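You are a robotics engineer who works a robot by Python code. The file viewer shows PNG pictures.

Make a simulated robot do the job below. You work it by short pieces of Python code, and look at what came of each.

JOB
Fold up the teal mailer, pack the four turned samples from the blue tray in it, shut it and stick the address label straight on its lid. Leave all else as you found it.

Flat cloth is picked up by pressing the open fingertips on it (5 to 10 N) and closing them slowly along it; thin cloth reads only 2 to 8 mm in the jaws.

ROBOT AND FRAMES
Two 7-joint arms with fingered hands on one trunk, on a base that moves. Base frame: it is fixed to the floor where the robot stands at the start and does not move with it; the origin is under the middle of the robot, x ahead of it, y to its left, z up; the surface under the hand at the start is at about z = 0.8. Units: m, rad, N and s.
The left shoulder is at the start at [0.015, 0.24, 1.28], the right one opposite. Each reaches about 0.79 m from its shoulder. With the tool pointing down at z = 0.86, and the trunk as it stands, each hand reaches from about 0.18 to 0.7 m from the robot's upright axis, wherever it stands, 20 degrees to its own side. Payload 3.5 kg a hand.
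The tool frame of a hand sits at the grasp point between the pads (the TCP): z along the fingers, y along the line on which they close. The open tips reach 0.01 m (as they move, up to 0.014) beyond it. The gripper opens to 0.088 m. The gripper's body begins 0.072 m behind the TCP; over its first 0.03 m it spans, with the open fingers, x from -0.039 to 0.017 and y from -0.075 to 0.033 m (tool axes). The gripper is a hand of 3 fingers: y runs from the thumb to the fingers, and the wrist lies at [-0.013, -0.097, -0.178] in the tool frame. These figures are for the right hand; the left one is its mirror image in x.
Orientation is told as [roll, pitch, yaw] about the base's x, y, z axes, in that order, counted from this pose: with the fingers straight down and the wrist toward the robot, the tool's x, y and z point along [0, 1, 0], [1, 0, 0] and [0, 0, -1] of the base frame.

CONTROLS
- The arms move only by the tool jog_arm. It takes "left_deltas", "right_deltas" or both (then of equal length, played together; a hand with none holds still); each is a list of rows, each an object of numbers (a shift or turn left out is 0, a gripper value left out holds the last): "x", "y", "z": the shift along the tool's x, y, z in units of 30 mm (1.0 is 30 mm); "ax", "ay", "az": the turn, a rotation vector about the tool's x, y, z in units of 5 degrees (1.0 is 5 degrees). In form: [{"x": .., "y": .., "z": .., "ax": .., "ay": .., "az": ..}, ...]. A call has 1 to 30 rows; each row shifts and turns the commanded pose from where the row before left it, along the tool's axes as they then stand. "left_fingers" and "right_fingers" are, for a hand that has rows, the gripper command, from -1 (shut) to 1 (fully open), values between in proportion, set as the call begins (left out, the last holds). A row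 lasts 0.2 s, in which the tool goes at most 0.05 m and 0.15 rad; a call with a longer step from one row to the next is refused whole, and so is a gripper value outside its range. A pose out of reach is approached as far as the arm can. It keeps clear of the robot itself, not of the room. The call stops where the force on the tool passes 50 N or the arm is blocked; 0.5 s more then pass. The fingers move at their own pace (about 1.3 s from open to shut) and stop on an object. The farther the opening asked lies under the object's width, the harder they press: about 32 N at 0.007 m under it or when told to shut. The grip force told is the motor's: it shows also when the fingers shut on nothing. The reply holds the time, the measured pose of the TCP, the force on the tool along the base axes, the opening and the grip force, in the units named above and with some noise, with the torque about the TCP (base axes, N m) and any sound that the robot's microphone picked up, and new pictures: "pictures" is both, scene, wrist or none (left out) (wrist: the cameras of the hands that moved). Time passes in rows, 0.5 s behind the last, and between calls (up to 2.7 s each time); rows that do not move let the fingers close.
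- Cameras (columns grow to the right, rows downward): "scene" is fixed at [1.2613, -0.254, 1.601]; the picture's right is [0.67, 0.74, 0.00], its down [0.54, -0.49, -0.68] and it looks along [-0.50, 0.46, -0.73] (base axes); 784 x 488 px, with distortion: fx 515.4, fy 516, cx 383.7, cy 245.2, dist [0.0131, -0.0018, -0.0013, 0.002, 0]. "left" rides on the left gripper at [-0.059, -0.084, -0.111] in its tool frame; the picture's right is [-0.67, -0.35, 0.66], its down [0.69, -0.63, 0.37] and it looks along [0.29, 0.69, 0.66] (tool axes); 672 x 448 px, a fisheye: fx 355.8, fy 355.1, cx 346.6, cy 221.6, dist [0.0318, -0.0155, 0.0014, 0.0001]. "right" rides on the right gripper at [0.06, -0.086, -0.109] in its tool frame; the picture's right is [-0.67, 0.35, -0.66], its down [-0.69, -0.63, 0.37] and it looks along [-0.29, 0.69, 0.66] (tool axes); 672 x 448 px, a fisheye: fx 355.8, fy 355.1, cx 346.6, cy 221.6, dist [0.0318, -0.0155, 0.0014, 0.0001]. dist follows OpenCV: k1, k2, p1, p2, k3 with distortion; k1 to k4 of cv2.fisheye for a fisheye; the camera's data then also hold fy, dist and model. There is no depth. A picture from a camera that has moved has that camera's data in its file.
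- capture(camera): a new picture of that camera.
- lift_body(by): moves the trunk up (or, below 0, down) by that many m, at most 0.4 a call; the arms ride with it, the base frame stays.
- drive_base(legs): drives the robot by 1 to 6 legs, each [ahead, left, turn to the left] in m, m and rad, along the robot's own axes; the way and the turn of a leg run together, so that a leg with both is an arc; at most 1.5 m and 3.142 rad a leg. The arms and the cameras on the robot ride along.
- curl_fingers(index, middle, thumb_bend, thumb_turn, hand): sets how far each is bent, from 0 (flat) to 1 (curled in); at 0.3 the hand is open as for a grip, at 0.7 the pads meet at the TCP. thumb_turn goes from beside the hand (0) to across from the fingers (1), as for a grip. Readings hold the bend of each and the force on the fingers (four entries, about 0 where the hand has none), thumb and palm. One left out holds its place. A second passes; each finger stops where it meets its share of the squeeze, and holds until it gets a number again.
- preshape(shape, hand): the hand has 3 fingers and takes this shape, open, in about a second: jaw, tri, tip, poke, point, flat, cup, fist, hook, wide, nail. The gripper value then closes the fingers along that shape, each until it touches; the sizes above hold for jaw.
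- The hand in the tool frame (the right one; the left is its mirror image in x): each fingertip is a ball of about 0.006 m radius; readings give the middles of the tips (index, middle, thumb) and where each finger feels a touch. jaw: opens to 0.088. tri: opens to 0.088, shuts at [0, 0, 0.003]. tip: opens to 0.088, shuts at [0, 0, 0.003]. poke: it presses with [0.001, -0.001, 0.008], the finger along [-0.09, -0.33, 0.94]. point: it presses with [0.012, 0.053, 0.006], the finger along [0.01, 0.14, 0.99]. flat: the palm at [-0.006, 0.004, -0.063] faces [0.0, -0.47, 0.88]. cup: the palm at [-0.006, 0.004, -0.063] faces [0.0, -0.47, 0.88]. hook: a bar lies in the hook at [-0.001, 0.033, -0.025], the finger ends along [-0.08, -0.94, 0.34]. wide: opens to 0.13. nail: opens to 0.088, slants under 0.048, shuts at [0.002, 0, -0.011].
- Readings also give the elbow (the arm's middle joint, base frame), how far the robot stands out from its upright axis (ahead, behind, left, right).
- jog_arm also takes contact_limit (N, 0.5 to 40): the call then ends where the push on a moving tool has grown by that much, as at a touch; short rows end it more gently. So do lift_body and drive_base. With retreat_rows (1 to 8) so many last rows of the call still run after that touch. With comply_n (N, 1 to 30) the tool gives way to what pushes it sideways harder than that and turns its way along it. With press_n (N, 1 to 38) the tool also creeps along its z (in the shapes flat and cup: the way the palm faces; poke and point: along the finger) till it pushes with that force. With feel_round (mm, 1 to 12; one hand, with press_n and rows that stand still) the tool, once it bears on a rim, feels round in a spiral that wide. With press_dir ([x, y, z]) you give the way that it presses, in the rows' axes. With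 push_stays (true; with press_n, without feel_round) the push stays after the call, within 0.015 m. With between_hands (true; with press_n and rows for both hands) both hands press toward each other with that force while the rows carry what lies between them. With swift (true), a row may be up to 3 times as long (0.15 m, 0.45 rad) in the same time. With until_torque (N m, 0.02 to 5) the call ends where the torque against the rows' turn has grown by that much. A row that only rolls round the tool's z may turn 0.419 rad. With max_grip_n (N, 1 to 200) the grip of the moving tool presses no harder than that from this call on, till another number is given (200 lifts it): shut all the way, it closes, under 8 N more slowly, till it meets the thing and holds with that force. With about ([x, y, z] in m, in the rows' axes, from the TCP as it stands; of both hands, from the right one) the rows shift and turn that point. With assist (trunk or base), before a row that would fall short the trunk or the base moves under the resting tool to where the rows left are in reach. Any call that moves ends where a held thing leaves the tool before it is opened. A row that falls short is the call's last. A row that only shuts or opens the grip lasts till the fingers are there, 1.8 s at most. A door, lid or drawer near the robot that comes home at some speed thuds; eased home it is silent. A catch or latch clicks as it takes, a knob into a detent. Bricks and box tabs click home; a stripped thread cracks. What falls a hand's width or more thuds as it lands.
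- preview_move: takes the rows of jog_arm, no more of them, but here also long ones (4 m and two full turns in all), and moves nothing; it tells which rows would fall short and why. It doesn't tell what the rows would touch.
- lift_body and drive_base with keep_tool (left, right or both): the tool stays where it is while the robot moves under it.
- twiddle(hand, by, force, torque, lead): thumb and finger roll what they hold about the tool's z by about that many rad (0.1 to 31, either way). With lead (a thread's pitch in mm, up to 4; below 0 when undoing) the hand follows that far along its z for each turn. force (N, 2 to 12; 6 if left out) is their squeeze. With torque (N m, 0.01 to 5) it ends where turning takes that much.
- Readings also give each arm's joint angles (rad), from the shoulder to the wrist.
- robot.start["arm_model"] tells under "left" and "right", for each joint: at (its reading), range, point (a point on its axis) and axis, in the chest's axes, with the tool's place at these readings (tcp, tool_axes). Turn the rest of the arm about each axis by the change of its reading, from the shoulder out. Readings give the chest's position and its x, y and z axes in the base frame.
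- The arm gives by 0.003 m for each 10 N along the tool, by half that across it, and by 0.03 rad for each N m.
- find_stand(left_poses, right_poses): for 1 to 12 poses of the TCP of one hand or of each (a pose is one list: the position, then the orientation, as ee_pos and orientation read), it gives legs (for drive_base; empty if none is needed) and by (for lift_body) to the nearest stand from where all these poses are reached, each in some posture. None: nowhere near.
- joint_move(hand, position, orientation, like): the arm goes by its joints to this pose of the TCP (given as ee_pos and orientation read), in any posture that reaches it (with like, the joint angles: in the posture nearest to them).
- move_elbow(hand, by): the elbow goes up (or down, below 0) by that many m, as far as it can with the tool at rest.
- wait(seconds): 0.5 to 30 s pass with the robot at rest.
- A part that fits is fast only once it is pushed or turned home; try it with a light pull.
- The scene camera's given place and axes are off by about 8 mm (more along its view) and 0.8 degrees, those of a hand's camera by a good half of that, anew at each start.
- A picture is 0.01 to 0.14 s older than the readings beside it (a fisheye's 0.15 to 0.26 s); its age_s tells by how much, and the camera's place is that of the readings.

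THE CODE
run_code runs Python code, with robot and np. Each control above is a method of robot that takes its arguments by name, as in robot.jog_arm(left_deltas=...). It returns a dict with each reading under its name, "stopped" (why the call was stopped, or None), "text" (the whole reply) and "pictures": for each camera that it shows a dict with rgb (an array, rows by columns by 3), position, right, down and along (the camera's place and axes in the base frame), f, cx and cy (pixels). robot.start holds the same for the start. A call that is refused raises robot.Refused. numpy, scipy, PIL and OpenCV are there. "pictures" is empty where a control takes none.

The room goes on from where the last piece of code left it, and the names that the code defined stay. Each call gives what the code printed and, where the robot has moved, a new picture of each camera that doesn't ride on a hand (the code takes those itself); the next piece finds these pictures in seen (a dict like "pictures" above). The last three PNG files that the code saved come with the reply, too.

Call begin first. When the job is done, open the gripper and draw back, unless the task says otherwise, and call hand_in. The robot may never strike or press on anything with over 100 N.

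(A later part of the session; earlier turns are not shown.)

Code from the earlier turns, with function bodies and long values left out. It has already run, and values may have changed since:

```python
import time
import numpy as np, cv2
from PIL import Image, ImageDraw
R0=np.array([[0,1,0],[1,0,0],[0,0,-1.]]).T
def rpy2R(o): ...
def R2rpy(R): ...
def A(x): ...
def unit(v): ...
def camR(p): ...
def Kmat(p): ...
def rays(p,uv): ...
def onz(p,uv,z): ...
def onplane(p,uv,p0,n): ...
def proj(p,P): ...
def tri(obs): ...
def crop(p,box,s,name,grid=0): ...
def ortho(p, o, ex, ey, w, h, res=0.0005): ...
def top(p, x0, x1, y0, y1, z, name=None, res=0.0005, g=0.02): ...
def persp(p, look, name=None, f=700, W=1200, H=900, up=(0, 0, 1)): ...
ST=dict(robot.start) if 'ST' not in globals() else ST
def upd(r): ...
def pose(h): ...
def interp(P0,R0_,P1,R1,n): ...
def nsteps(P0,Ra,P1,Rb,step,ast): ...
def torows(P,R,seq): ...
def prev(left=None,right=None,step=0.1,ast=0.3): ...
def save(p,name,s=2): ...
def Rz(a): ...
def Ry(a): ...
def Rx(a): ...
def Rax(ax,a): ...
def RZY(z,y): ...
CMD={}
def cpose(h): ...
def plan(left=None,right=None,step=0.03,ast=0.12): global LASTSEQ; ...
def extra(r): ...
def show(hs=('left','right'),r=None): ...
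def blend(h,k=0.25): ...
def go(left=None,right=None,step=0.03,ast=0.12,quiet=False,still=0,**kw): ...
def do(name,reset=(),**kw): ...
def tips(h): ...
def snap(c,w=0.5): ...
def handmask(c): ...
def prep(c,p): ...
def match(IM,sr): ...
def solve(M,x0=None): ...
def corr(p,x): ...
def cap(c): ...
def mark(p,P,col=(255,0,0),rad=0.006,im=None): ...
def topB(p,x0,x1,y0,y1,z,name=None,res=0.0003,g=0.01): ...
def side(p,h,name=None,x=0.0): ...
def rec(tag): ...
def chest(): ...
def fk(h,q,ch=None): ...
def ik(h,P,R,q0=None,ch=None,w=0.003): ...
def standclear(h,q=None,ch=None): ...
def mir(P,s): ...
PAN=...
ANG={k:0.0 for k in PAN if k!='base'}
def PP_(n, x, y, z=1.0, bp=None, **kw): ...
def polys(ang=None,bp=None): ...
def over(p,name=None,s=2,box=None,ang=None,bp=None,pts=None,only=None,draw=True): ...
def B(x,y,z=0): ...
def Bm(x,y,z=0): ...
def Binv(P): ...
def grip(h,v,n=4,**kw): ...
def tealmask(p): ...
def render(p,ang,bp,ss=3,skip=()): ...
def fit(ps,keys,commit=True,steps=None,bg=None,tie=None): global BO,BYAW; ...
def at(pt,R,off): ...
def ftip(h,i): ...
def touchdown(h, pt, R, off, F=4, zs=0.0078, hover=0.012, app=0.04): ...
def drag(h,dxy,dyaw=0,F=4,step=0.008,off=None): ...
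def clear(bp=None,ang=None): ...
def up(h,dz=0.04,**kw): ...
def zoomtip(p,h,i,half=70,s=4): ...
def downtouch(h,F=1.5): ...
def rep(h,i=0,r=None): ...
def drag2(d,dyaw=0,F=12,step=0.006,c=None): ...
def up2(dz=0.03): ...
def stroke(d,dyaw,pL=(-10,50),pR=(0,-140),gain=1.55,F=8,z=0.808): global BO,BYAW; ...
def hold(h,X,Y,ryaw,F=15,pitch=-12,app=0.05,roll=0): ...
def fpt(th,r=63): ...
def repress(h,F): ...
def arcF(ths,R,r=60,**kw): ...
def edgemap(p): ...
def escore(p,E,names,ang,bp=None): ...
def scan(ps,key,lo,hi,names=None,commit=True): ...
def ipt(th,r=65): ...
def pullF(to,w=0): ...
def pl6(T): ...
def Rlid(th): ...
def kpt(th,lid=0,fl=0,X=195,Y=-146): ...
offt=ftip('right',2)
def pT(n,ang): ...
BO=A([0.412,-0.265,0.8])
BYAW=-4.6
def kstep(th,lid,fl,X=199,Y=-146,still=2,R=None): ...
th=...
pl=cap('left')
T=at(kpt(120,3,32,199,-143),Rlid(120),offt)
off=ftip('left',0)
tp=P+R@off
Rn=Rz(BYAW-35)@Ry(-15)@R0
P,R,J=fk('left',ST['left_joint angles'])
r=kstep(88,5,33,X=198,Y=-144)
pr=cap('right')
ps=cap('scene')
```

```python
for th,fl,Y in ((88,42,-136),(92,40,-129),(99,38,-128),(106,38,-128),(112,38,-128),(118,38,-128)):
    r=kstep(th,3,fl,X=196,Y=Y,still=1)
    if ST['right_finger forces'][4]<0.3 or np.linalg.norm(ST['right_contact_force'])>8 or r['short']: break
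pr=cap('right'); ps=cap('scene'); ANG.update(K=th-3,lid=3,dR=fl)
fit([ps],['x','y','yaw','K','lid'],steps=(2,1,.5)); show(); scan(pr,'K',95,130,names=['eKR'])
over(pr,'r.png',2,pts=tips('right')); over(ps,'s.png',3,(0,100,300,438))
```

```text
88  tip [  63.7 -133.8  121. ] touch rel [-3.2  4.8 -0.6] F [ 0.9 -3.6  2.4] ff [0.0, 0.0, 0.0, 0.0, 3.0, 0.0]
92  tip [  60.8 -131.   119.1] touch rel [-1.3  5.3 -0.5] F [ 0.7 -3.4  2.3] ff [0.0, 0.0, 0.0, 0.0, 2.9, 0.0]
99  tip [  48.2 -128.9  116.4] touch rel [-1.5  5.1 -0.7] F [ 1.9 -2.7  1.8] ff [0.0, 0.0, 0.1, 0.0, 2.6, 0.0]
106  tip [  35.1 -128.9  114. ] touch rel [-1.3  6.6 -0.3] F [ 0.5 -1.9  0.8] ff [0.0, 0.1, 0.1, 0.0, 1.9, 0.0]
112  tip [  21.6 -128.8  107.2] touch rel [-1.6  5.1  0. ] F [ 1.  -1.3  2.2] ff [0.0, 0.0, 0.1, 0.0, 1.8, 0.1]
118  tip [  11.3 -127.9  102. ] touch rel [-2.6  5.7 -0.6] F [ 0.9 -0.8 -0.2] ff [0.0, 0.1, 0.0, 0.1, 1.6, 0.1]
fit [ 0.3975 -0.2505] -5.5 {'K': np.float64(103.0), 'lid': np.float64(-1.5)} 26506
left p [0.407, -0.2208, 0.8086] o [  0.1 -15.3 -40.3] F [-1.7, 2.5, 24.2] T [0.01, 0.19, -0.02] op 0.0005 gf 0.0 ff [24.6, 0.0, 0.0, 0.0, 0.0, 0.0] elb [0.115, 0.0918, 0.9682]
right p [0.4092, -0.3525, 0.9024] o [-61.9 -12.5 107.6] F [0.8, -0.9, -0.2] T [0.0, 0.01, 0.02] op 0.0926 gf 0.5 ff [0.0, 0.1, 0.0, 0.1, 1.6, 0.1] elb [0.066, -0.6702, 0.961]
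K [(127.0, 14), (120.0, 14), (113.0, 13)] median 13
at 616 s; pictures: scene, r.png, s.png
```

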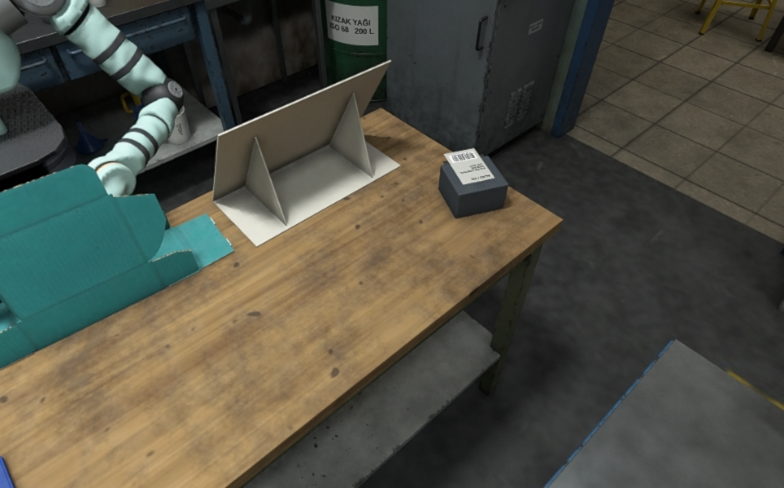

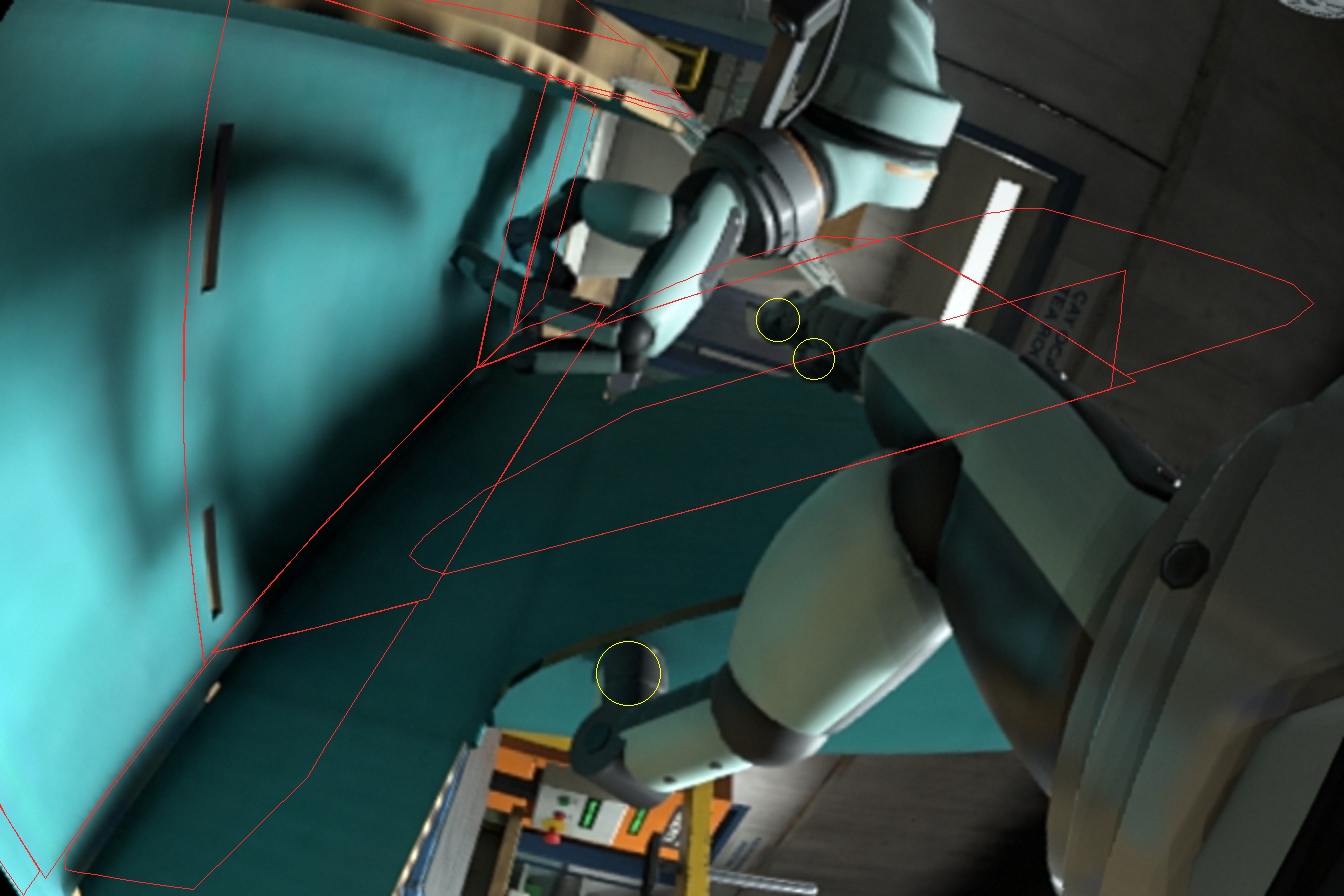

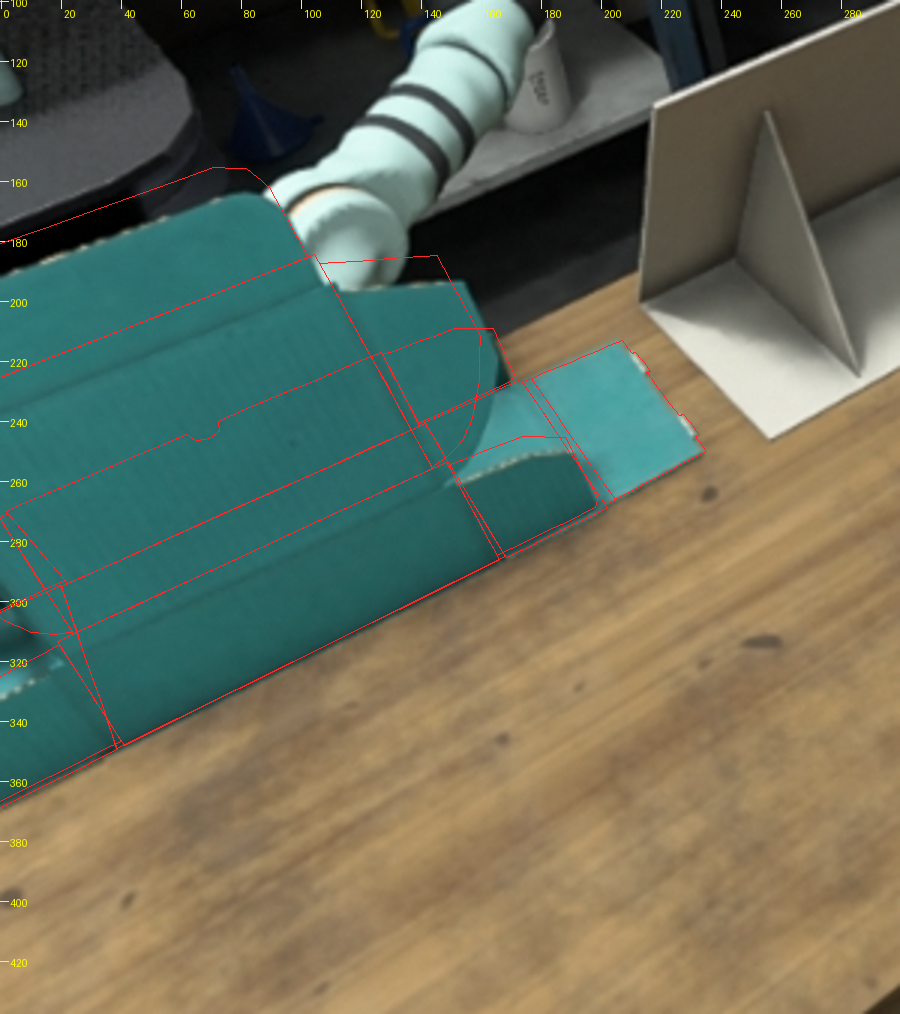

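```python
lib9=r'''
from matplotlib.path import Path as _MP
'''
try: exec(lib9); print('mpl ok')
except Exception as e: print(e)
lib9=r'''
def _inpoly(Q,V):
    x,y=Q[:,0][:,None],Q[:,1][:,None]; a=V; b=np.roll(V,-1,0)
    c=((a[:,1]>y)!=(b[:,1]>y))&(x<(b[:,0]-a[:,0])*(y-a[:,1])/(b[:,1]-a[:,1]+1e-12)+a[:,0])
    return c.sum(1)%2==1
_EP={}
for _n in PAN:
    _V=A(PAN[_n][3]); _l=[]
    for _a,_b in zip(_V,np.roll(_V,-1,0)):
        _k=max(1,int(np.linalg.norm(_b-_a)/4)); _t=(np.arange(_k)+.5)/_k; _d=unit(_b-_a)
        _l+=[[*(_a+(_b-_a)*t),*_d] for t in _t]
    _EP[_n]=A(_l)
def frames(ang=None,bp=None):
    ang={**ANG,**(ang or {})}; o,yaw=bp or (BO,BYAW); Q=Rz(yaw); F={}
    for n in PAN:
        par,p,ax,_=PAN[n]
        if par is None: F[n]=(Q@Ry(ang['tilt'])@Rx(ang['roll']),o+A([0,0,ang['z']/1000]))
        else:
            Rp,tp=F[par]; p=A([p[0],p[1],1.0])/1000; a=np.radians(ang[n]); Ri=cv2.Rodrigues(A([ax[0]*a,ax[1]*a,0]))[0]; F[n]=(Rp@Ri,tp+Rp@(p-Ri@p))
    return F
def edgepts(F):
    X=[];D=[];I=[]
    for i,n in enumerate(PAN):
        R,t=F[n]; e=_EP[n]; X.append(np.c_[e[:,:2],np.ones(len(e))]/1000@R.T+t); D.append(np.c_[e[:,2:],np.zeros(len(e))]@R.T); I+=[i]*len(e)
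    return np.concatenate(X),np.concatenate(D),A(I)
def visible(p,F,X,I):
    vis=np.ones(len(X),bool); o=p['position']; d=X-o; L=np.linalg.norm(d,axis=1)
    for i,n in enumerate(PAN):
        R,t=F[n]; ol=(o-t)@R; dl=d@R; s=(0.001-ol[2])/(dl[:,2]+1e-12); m=(s>0)&((1-s)*L>0.003)&(I!=i)&vis
        if m.any():
            Q=(ol[:2]+s[m,None]*dl[m,:2])*1000; idx=np.where(m)[0]; vis[idx[_inpoly(Q,A(PAN[n][3]))]]=False
    return vis
def over(p,name=None,s=2,box=None,ang=None,bp=None,pts=None,draw=True):
    H,W=p['rgb'].shape[:2]; box=box or (0,0,W,H); im=crop(p,box,s,None,grid=20 if s>=2.5 else 0); d=ImageDraw.Draw(im)
    F=frames(ang,bp); X,D,I=edgepts(F); v=visible(p,F,X,I)
    if draw:
        a=(proj(p,X[v]-D[v]*0.001)-box[:2]+0.5)*s; b=(proj(p,X[v]+D[v]*0.001)-box[:2]+0.5)*s
        for u,w in zip(a,b): d.line([tuple(u),tuple(w)],fill=(255,40,40),width=1)
    if pts is not None:
        for Xp in A(pts).reshape(-1,3):
            u,v=(proj(p,Xp)-box[:2]+0.5)*s; rr=0.006*p['f']/np.linalg.norm(Xp-p['position'])*s; d.ellipse([u-rr,v-rr,u+rr,v+rr],outline=(255,255,0))
    if name: im.save(name)
    return im
def _tens(p,sg):
    f=p['rgb'].astype(np.float32); t=(f[...,1]+f[...,2]-2*f[...,0])/(f.sum(2)+30); g=np.log(f.mean(2)+15)
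    teal,_=tealmask(p); near=cv2.dilate(teal.astype(np.uint8),np.ones((7,7),np.uint8)).astype(np.float32)
    J=np.zeros((3,)+t.shape,np.float32)
    for a,w in((t,1.0),(g,0.6)):
        a=cv2.GaussianBlur(a,(0,0),0.9); gx=cv2.Sobel(a,cv2.CV_32F,1,0)*w; gy=cv2.Sobel(a,cv2.CV_32F,0,1)*w; J+=A([gx*gx,gx*gy,gy*gy]).astype(np.float32)
    m=J[0]+J[2]; k=near/(m+0.04)
    return [cv2.GaussianBlur(x,(0,0),sg) for x in((J[0]-J[2])*k,2*J[1]*k)]
def efit(ps,keys,scales=(4,2,1),commit=True,pri=0.02):
    global BO,BYAW
    if isinstance(ps,dict): ps=[ps]
    def un(v):
        d=dict(zip(keys,v)); ang={k:float(ANG[k]+d[k]) for k in d if k in ANG}
        return ang,(BO+A([d.get('x',0),d.get('y',0),0])/1000,float(BYAW+d.get('yaw',0)*0.3))
    v=np.zeros(len(keys)); n=len(keys); rng=np.random.default_rng(0)
    for sg in scales:
        T=[_tens(p,sg*(1.0 if p['model']=='fisheye' else 0.55)) for p in ps]
        F=frames(*un(v)); X,D,I=edgepts(F); V=[visible(p,F,X,I) for p in ps]
        def f(v):
            X,D,_=edgepts(frames(*un(v))); s=0
            for p,(c2,s2),vi in zip(ps,T,V):
                a=proj(p,X[vi]); d=proj(p,X[vi]+D[vi]*0.001)-a; th=2*np.arctan2(d[:,0],-d[:,1]); mx=a[:,0].astype(np.float32)[None]; my=a[:,1].astype(np.float32)[None]
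                s+=(cv2.remap(c2,mx,my,cv2.INTER_LINEAR)[0]*np.cos(th)+cv2.remap(s2,mx,my,cv2.INTER_LINEAR)[0]*np.sin(th)).sum()
            return -s+pri*np.sum(v*v)
        best=f(v)
        for st in (sg*1.0,sg*0.5):
            for it in range(15):
                imp=False; dirs=list(np.eye(n))+[unit(rng.normal(size=n)*(rng.random(n)<0.6)+1e-6)*1.4 for _ in range(n if n>1 else 0)]
                for dd in dirs:
                    for s in(1,-1):
                        w=v+s*st*dd; e=f(w)
                        if e<best-1e-3: v,best,imp=w,e,True; break
                if not imp: break
    ang,bp=un(v); print('efit',bp[0][:2],round(bp[1],1),{k:round(a,1) for k,a in ang.items()},round(-best))
    if commit: ANG.update(ang); BO,BYAW=bp
'''
open('lib9.py','w').write(lib9); exec(lib9)
BO=A([0.402,-0.2515,0.8]); ANG.update(K=105,lid=1,dR=52,F=90)
t0=time.time(); efit([ps,pr],['x','y','yaw','K','lid','dR','F','tuck','dL'],scales=(6,3,1.5)); print(time.time()-t0)
over(pr,'r.png',2,pts=tips('right')); over(ps,'s.png',3,(0,100,300,438)); rep('right',2)
```

```text
No module named 'matplotlib'
efit [ 0.4004 -0.2538] -5.4 {'K': 101.3, 'lid': -1.3, 'dR': 46.4, 'F': 95.6, 'tuck': 7.4, 'dL': 0.9} 698
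4.337183713912964
  tip [  21.1 -128.7  102. ] touch rel [-2.7  5.7 -0.6] F [ 0.9 -0.8 -0.2] ff [0.0, 0.1, 0.0, 0.1, 1.6, 0.1]
at 616 s; pictures: r.png, s.png
```

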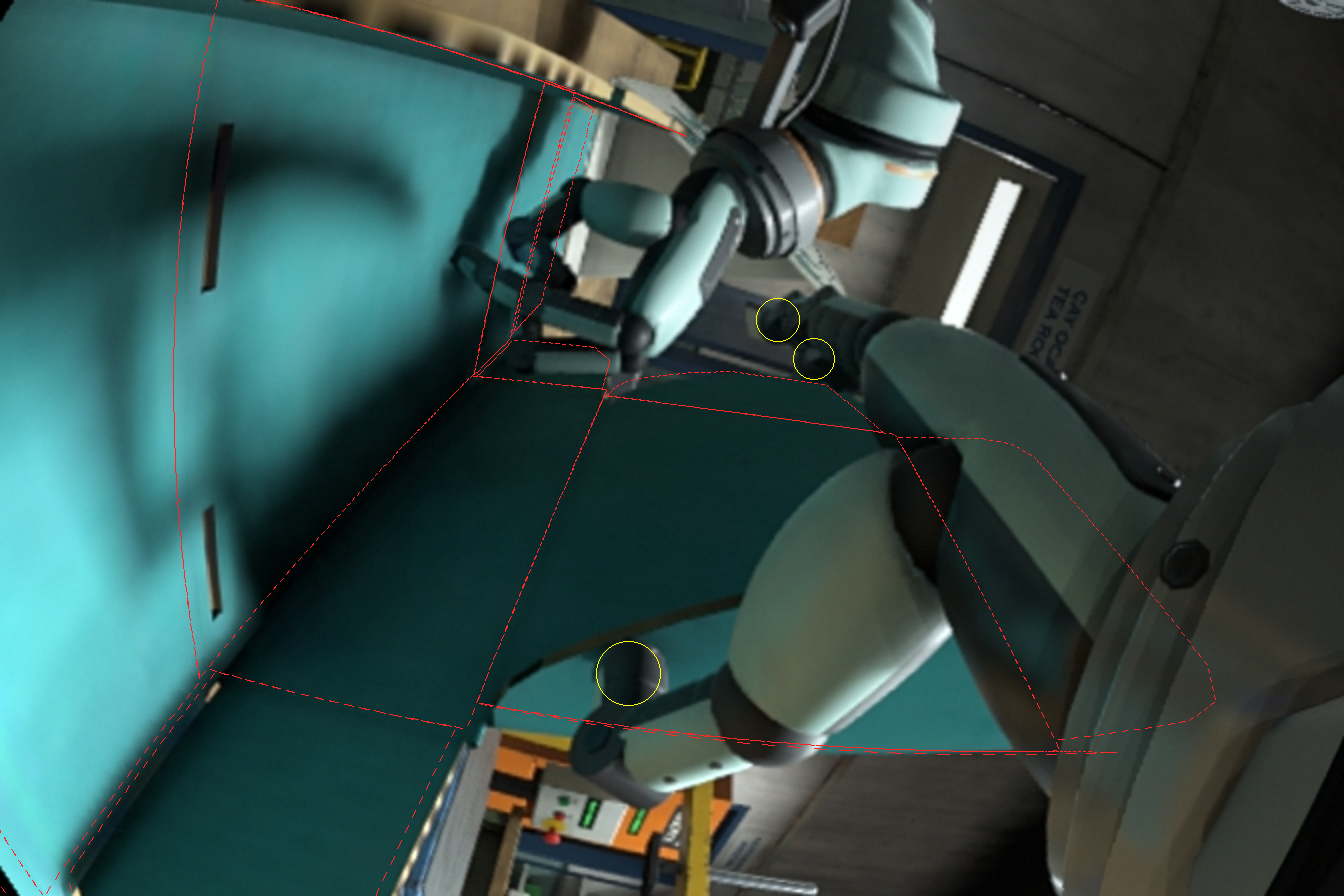

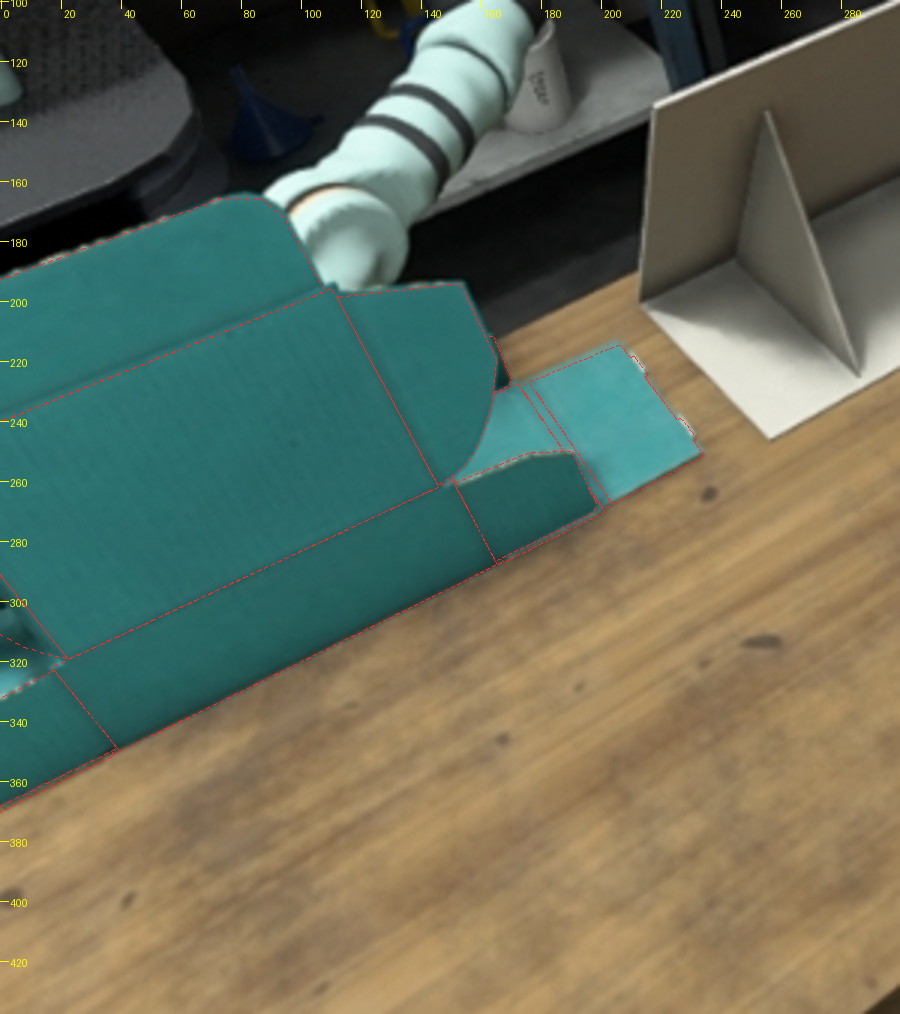

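```python
P,R=cpose('right'); ex=Rz(BYAW)@A([1,0,0]); ey=Rz(BYAW)@A([0,1,0])
go(right=[(P+ex*0.02-ey*0.02+[0,0,0.01],R),(P+ex*0.03-ey*0.09+[0,0,0.03],Rz(BYAW)@Ry(-35)@Rz(85)@Ry(-25)@R0),(P+ex*0.0-ey*0.14+[0,0,0.06],Rz(BYAW+60)@Ry(-10)@R0)],step=0.01)
pr=snap('right',1.5); ps=cap('scene'); ANG.update(K=75,lid=0,dR=40,F=92)
fit(ps,['K','lid'],steps=(4,2,1)); efit([ps,pr],['x','y','yaw','K','lid','dR','F','tuck'],scales=(6,3,1.5))
over(pr,'r.png',2); over(ps,'s.png',3,(0,100,300,438))
```

```text
right p [0.3952, -0.4914, 0.9648] o [-0.3 -9.7 54.7] F [0.4, -0.7, 0.3] T [0.0, 0.03, 0.01] op 0.0924 gf 0.0 ff [0.1, 0.0, 0.0, 0.1, 0.1, 0.1] elb [0.1184, -0.7923, 1.1135]
fit [ 0.4004 -0.2538] -5.44 {'K': np.float64(67.0), 'lid': np.float64(-4.0)} 7314
efit [ 0.402  -0.2541] -5.1 {'K': 60.2, 'lid': -4.0, 'dR': 48.1, 'F': 94.0, 'tuck': 0.9} 898
at 622 s; pictures: scene, r.png, s.png
```

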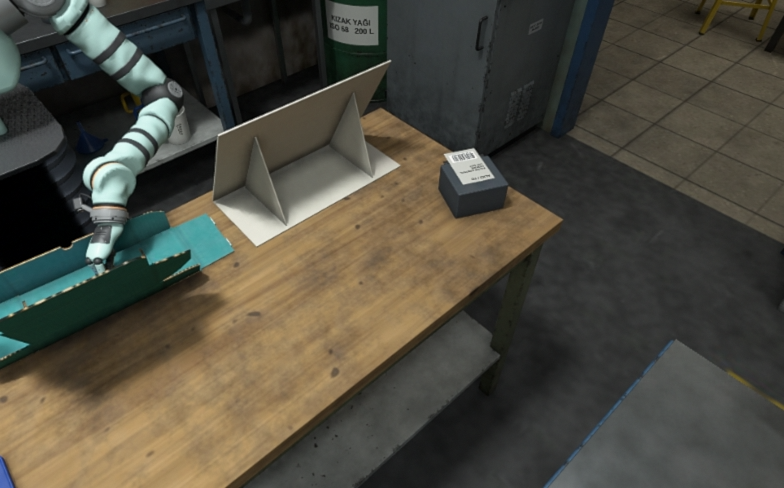

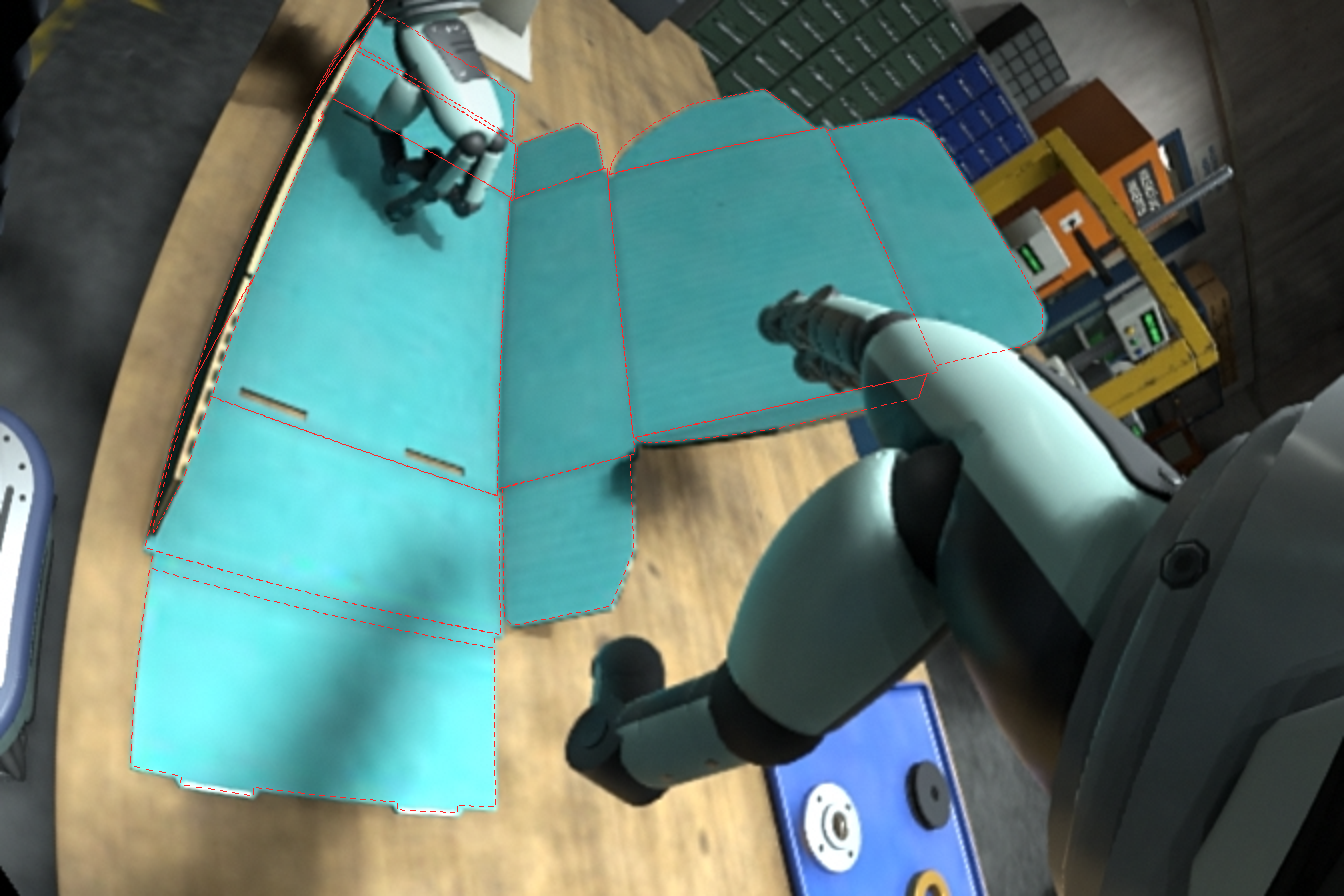

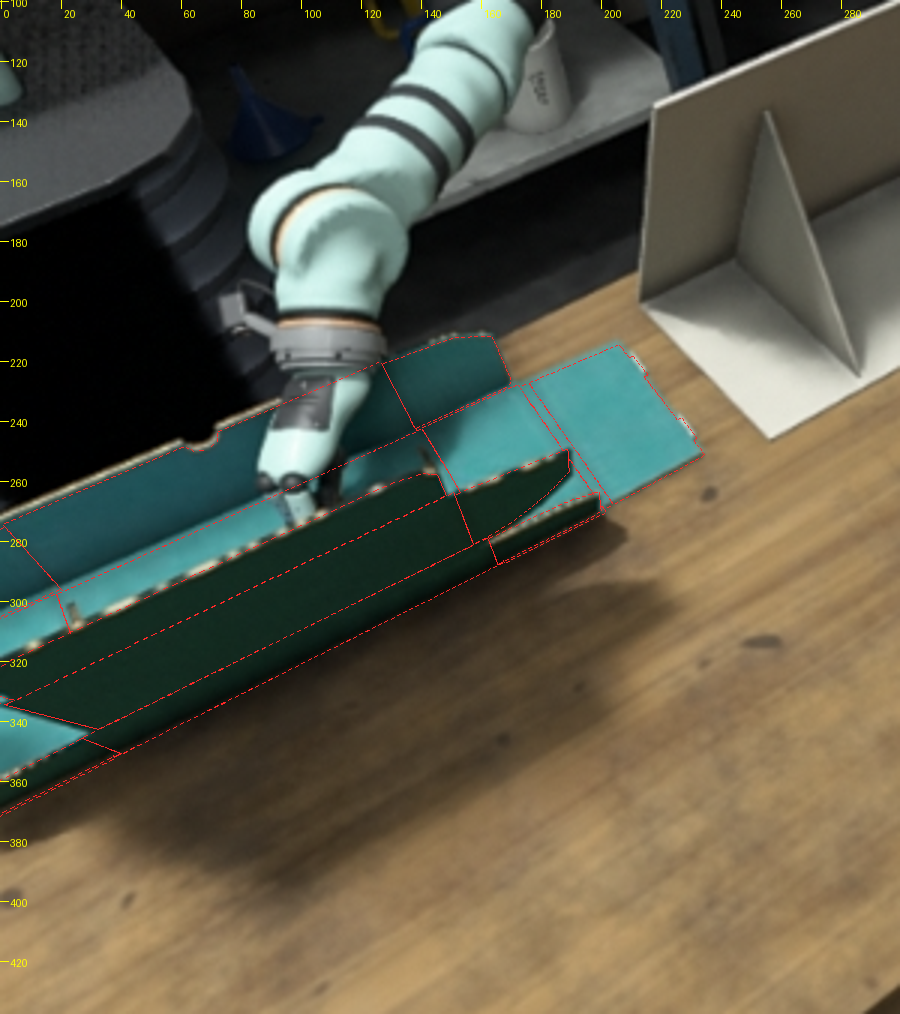

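```python
do('preshape',shape='jaw',hand='right'); grip('right',1.0,5); print(ST['right_fingertips'],ST['right_opening'])
offf=(ftip('right',0)+ftip('right',1))/2
def Rhug(K): return Rz(BYAW)@Ry(np.interp(K,[60,120],[28,10]))@Rx(68)@R0
def hp(K,Y=-97,z=-7,X=168,lid=0): return PP_('lid',X,Y,z,K=K,lid=lid)
W=[at(hp(60,-215,-18,185),Rhug(60),offf),at(hp(60,-97,-18),Rhug(60),offf)]
prev(right=W+[at(hp(k),Rhug(k),offf) for k in (62,80,100,122)])
go(right=W[0]); go(right=W[1],step=0.008); rep('right',1)
pr=snap('right'); over(pr,'r.png',2,pts=tips('right'))
```

```text
[[0.0054, 0.0499, 0.0021], [-0.0088, 0.0494, 0.0025], [-0.0002, -0.0499, 0.0009]] 0.0879
every row is in reach
right fingertips at the last pose, as now bent (base frame): [[0.431, -0.352, 0.887], [0.428, -0.356, 0.874], [0.332, -0.346, 0.9]]
right p [0.4874, -0.4781, 0.9075] o [68.4 28.  -5.1] F [-0.1, 0.1, 0.2] T [0.02, 0.02, 0.02] op 0.0879 gf 0.1 ff [0.1, 0.0, 0.1, 0.0, 0.0, 0.0] elb [0.1497, -0.7468, 1.0572]
right p [0.4882, -0.36, 0.8959] o [68.2 28.  -5. ] F [0.2, 0.3, 0.3] T [-0.01, 0.03, 0.02] op 0.0879 gf 0.1 ff [0.0, 0.1, 0.0, 0.0, 0.0, 0.0] elb [0.1862, -0.698, 1.029]
  tip [134.6 -98.8  64.7] touch rel None F [0.2 0.3 0.3] ff [0.0, 0.1, 0.0, 0.0, 0.0, 0.0]
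at 632 s; pictures: scene, r.png
```

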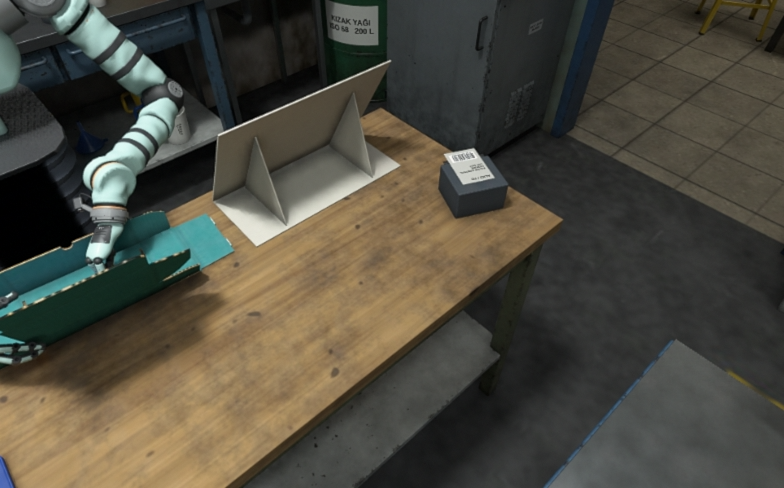

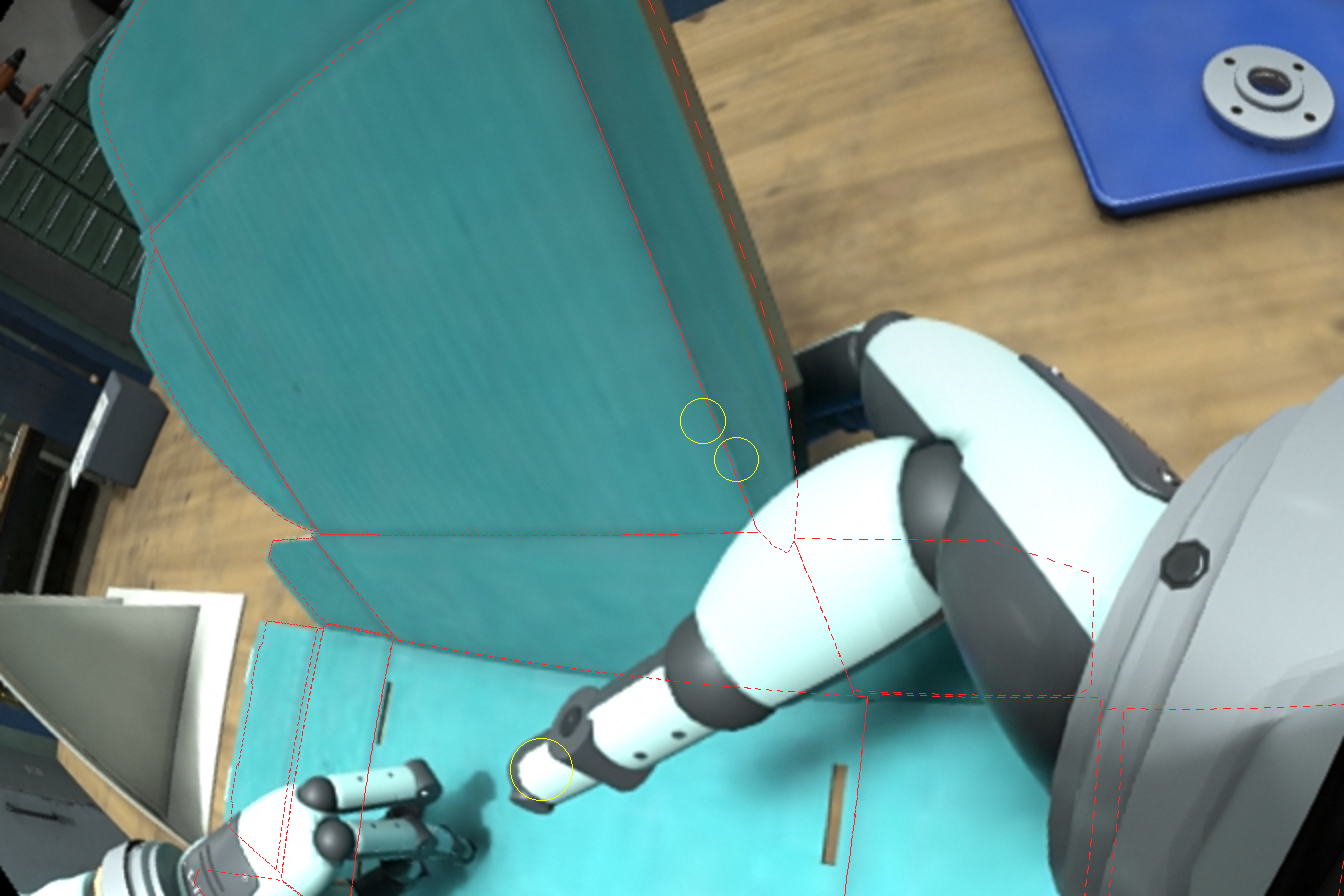

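```python
def hug(Ks,**kw): return go(right=[at(hp(k),Rhug(k),offf) for k in Ks],step=0.009,quiet=True,**kw)
r=hug([60,70,80,90,100]); rep('right',1,r); rep('left')
r=hug([110,116,122]); rep('right',1,r); rep('right',0,r); rep('left')
pr0=cap('right'); ps0=cap('scene')
r=hug([110,100,90,80,72]); rep('right',1,r)
pr=snap('right',1.5); ps=cap('scene')
ANG.update(K=118,lid=1,dR=50); efit([ps0,pr0],['x','y','yaw','K','lid','dR','F'],scales=(8,4,2)); over(pr0,'r0.png',2)
ANG.update(K=86,lid=0); efit([ps,pr],['x','y','yaw','K','lid','dR','F'],scales=(8,4,2)); over(pr,'r.png',2); over(ps,'s.png',3,(0,100,300,438))
```

```text
tip [  69.6 -100.4   82. ] touch rel [-5.2 -0.  -0.3] F [ 5.  -1.7 -4.1] ff [5.0, 2.6, 0.1, 0.0, 4.2, 0.0]
  tip [-7.2 35.5  8. ] touch rel [ 1.3 -3.1 -6.5] F [-5.5  2.6 26.2] ff [25.5, 0.0, 0.0, 0.0, 0.0, 0.0]
  tip [  39.  -102.2   77.6] touch rel [-4.5  1.2 -1.4] F [ 6.6 -4.7  0.6] ff [8.1, 4.2, 0.0, 0.0, 8.1, 0.0]
  tip [ 36.  -95.8  91.4] touch rel [-4.4 -0.8 -0.1] F [ 6.6 -4.7  0.6] ff [8.1, 4.2, 0.0, 0.0, 8.1, 0.0]
  tip [-8.4 37.8  9.6] touch rel [-0.3 -3.1 -6.4] F [-3.7  1.6 22.3] ff [22.6, 0.0, 0.0, 0.0, 0.0, 0.0]
  tip [109.2 -98.8  77.4] touch rel None F [ 1.1 -1.6  0.5] ff [1.2, 0.0, 0.0, 0.0, 1.0, 0.1]
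efit [ 0.3957 -0.252 ] -7.6 {'K': 123.3, 'lid': 19.1, 'dR': 46.2, 'F': 95.9} 426
efit [ 0.3922 -0.2488] -6.4 {'K': 69.4, 'lid': -0.4, 'dR': 53.2, 'F': 95.5} 587
at 643 s; pictures: scene, r0.png, r.png, s.png
```

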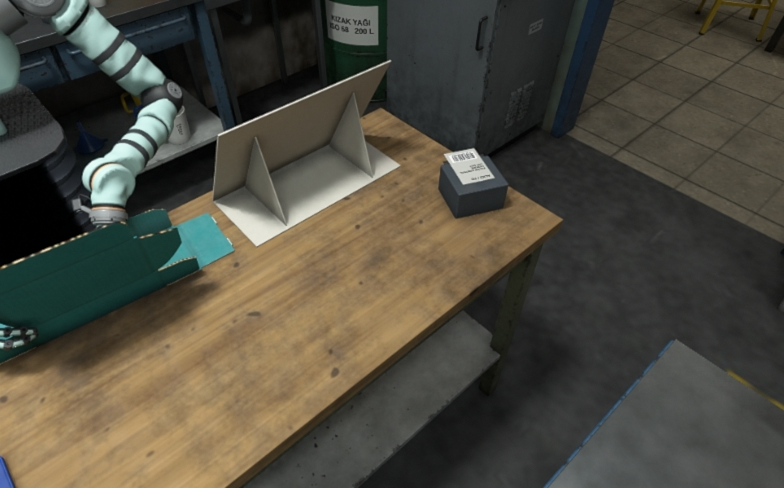

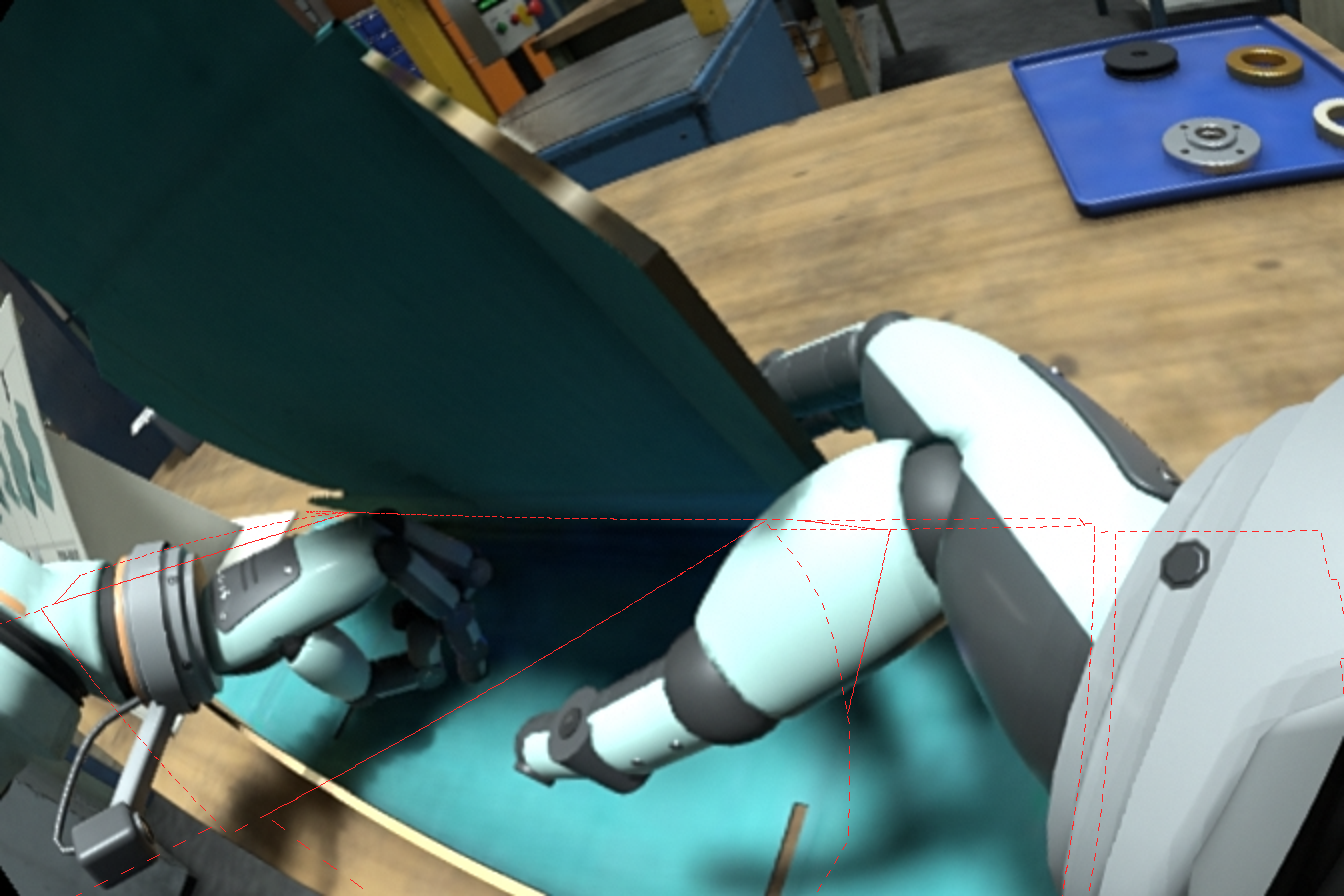

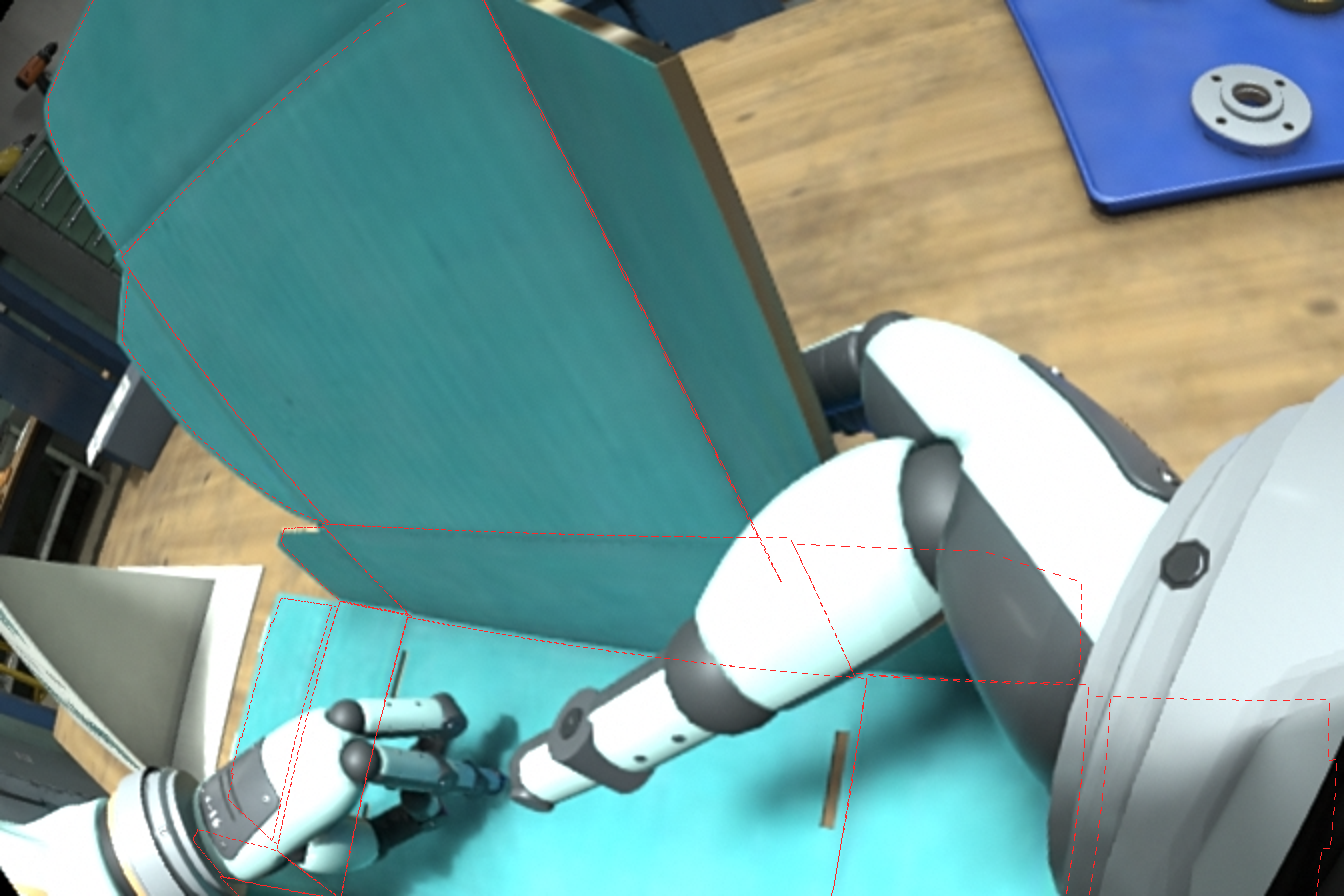

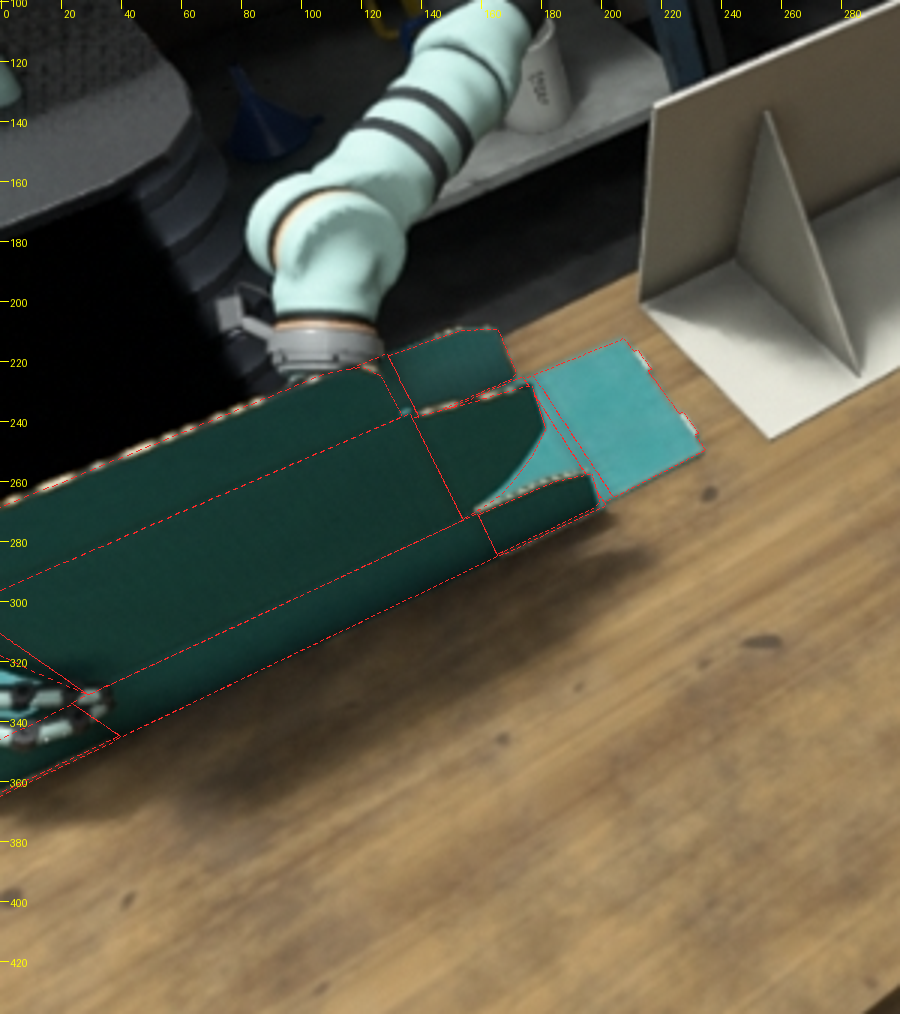

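```python
P,R=cpose('right'); ex=Rz(BYAW)@A([1,0,0]); ey=Rz(BYAW)@A([0,1,0])
go(right=[(P-ey*0.03+[0,0,0.005],R),(P-ey*0.11+[0,0,0.02],R),(P-ex*0.06-ey*0.15+[0,0,0.08],Rz(BYAW+60)@Ry(-10)@R0)],step=0.012)
pr=snap('right',1.5); ps=cap('scene'); ANG.update(K=82,lid=-3)
fit(ps,['K','lid'],steps=(4,2,1)); efit([ps,pr],['x','y','yaw','K','lid','dR','F','tuck'],scales=(8,4,2))
over(pr,'r.png',2); over(ps,'s.png',3,(0,100,300,438)); rep('left')
```

```text
right p [0.3853, -0.5, 0.9871] o [ -0.2 -10.2  53.5] F [0.4, -1.0, 0.4] T [-0.06, -0.01, -0.01] op 0.083 gf 0.0 ff [0.1, 0.1, 0.0, 0.0, 0.0, 0.0] elb [0.1143, -0.8095, 1.1551]
fit [ 0.3922 -0.2488] -6.35 {'K': np.float64(74.0), 'lid': np.float64(-7.0)} 16638
efit [ 0.3939 -0.2504] -6.4 {'K': 73.1, 'lid': -4.6, 'dR': 47.3, 'F': 93.7, 'tuck': -2.1} 939
  tip [ 9.3 27.3  8. ] touch rel [ 2.5 -2.9 -4.5] F [ 0.  -1.8 23.2] ff [23.0, 0.1, 0.0, 0.0, 0.0, 0.0]
at 651 s; pictures: scene, r.png, s.png
```

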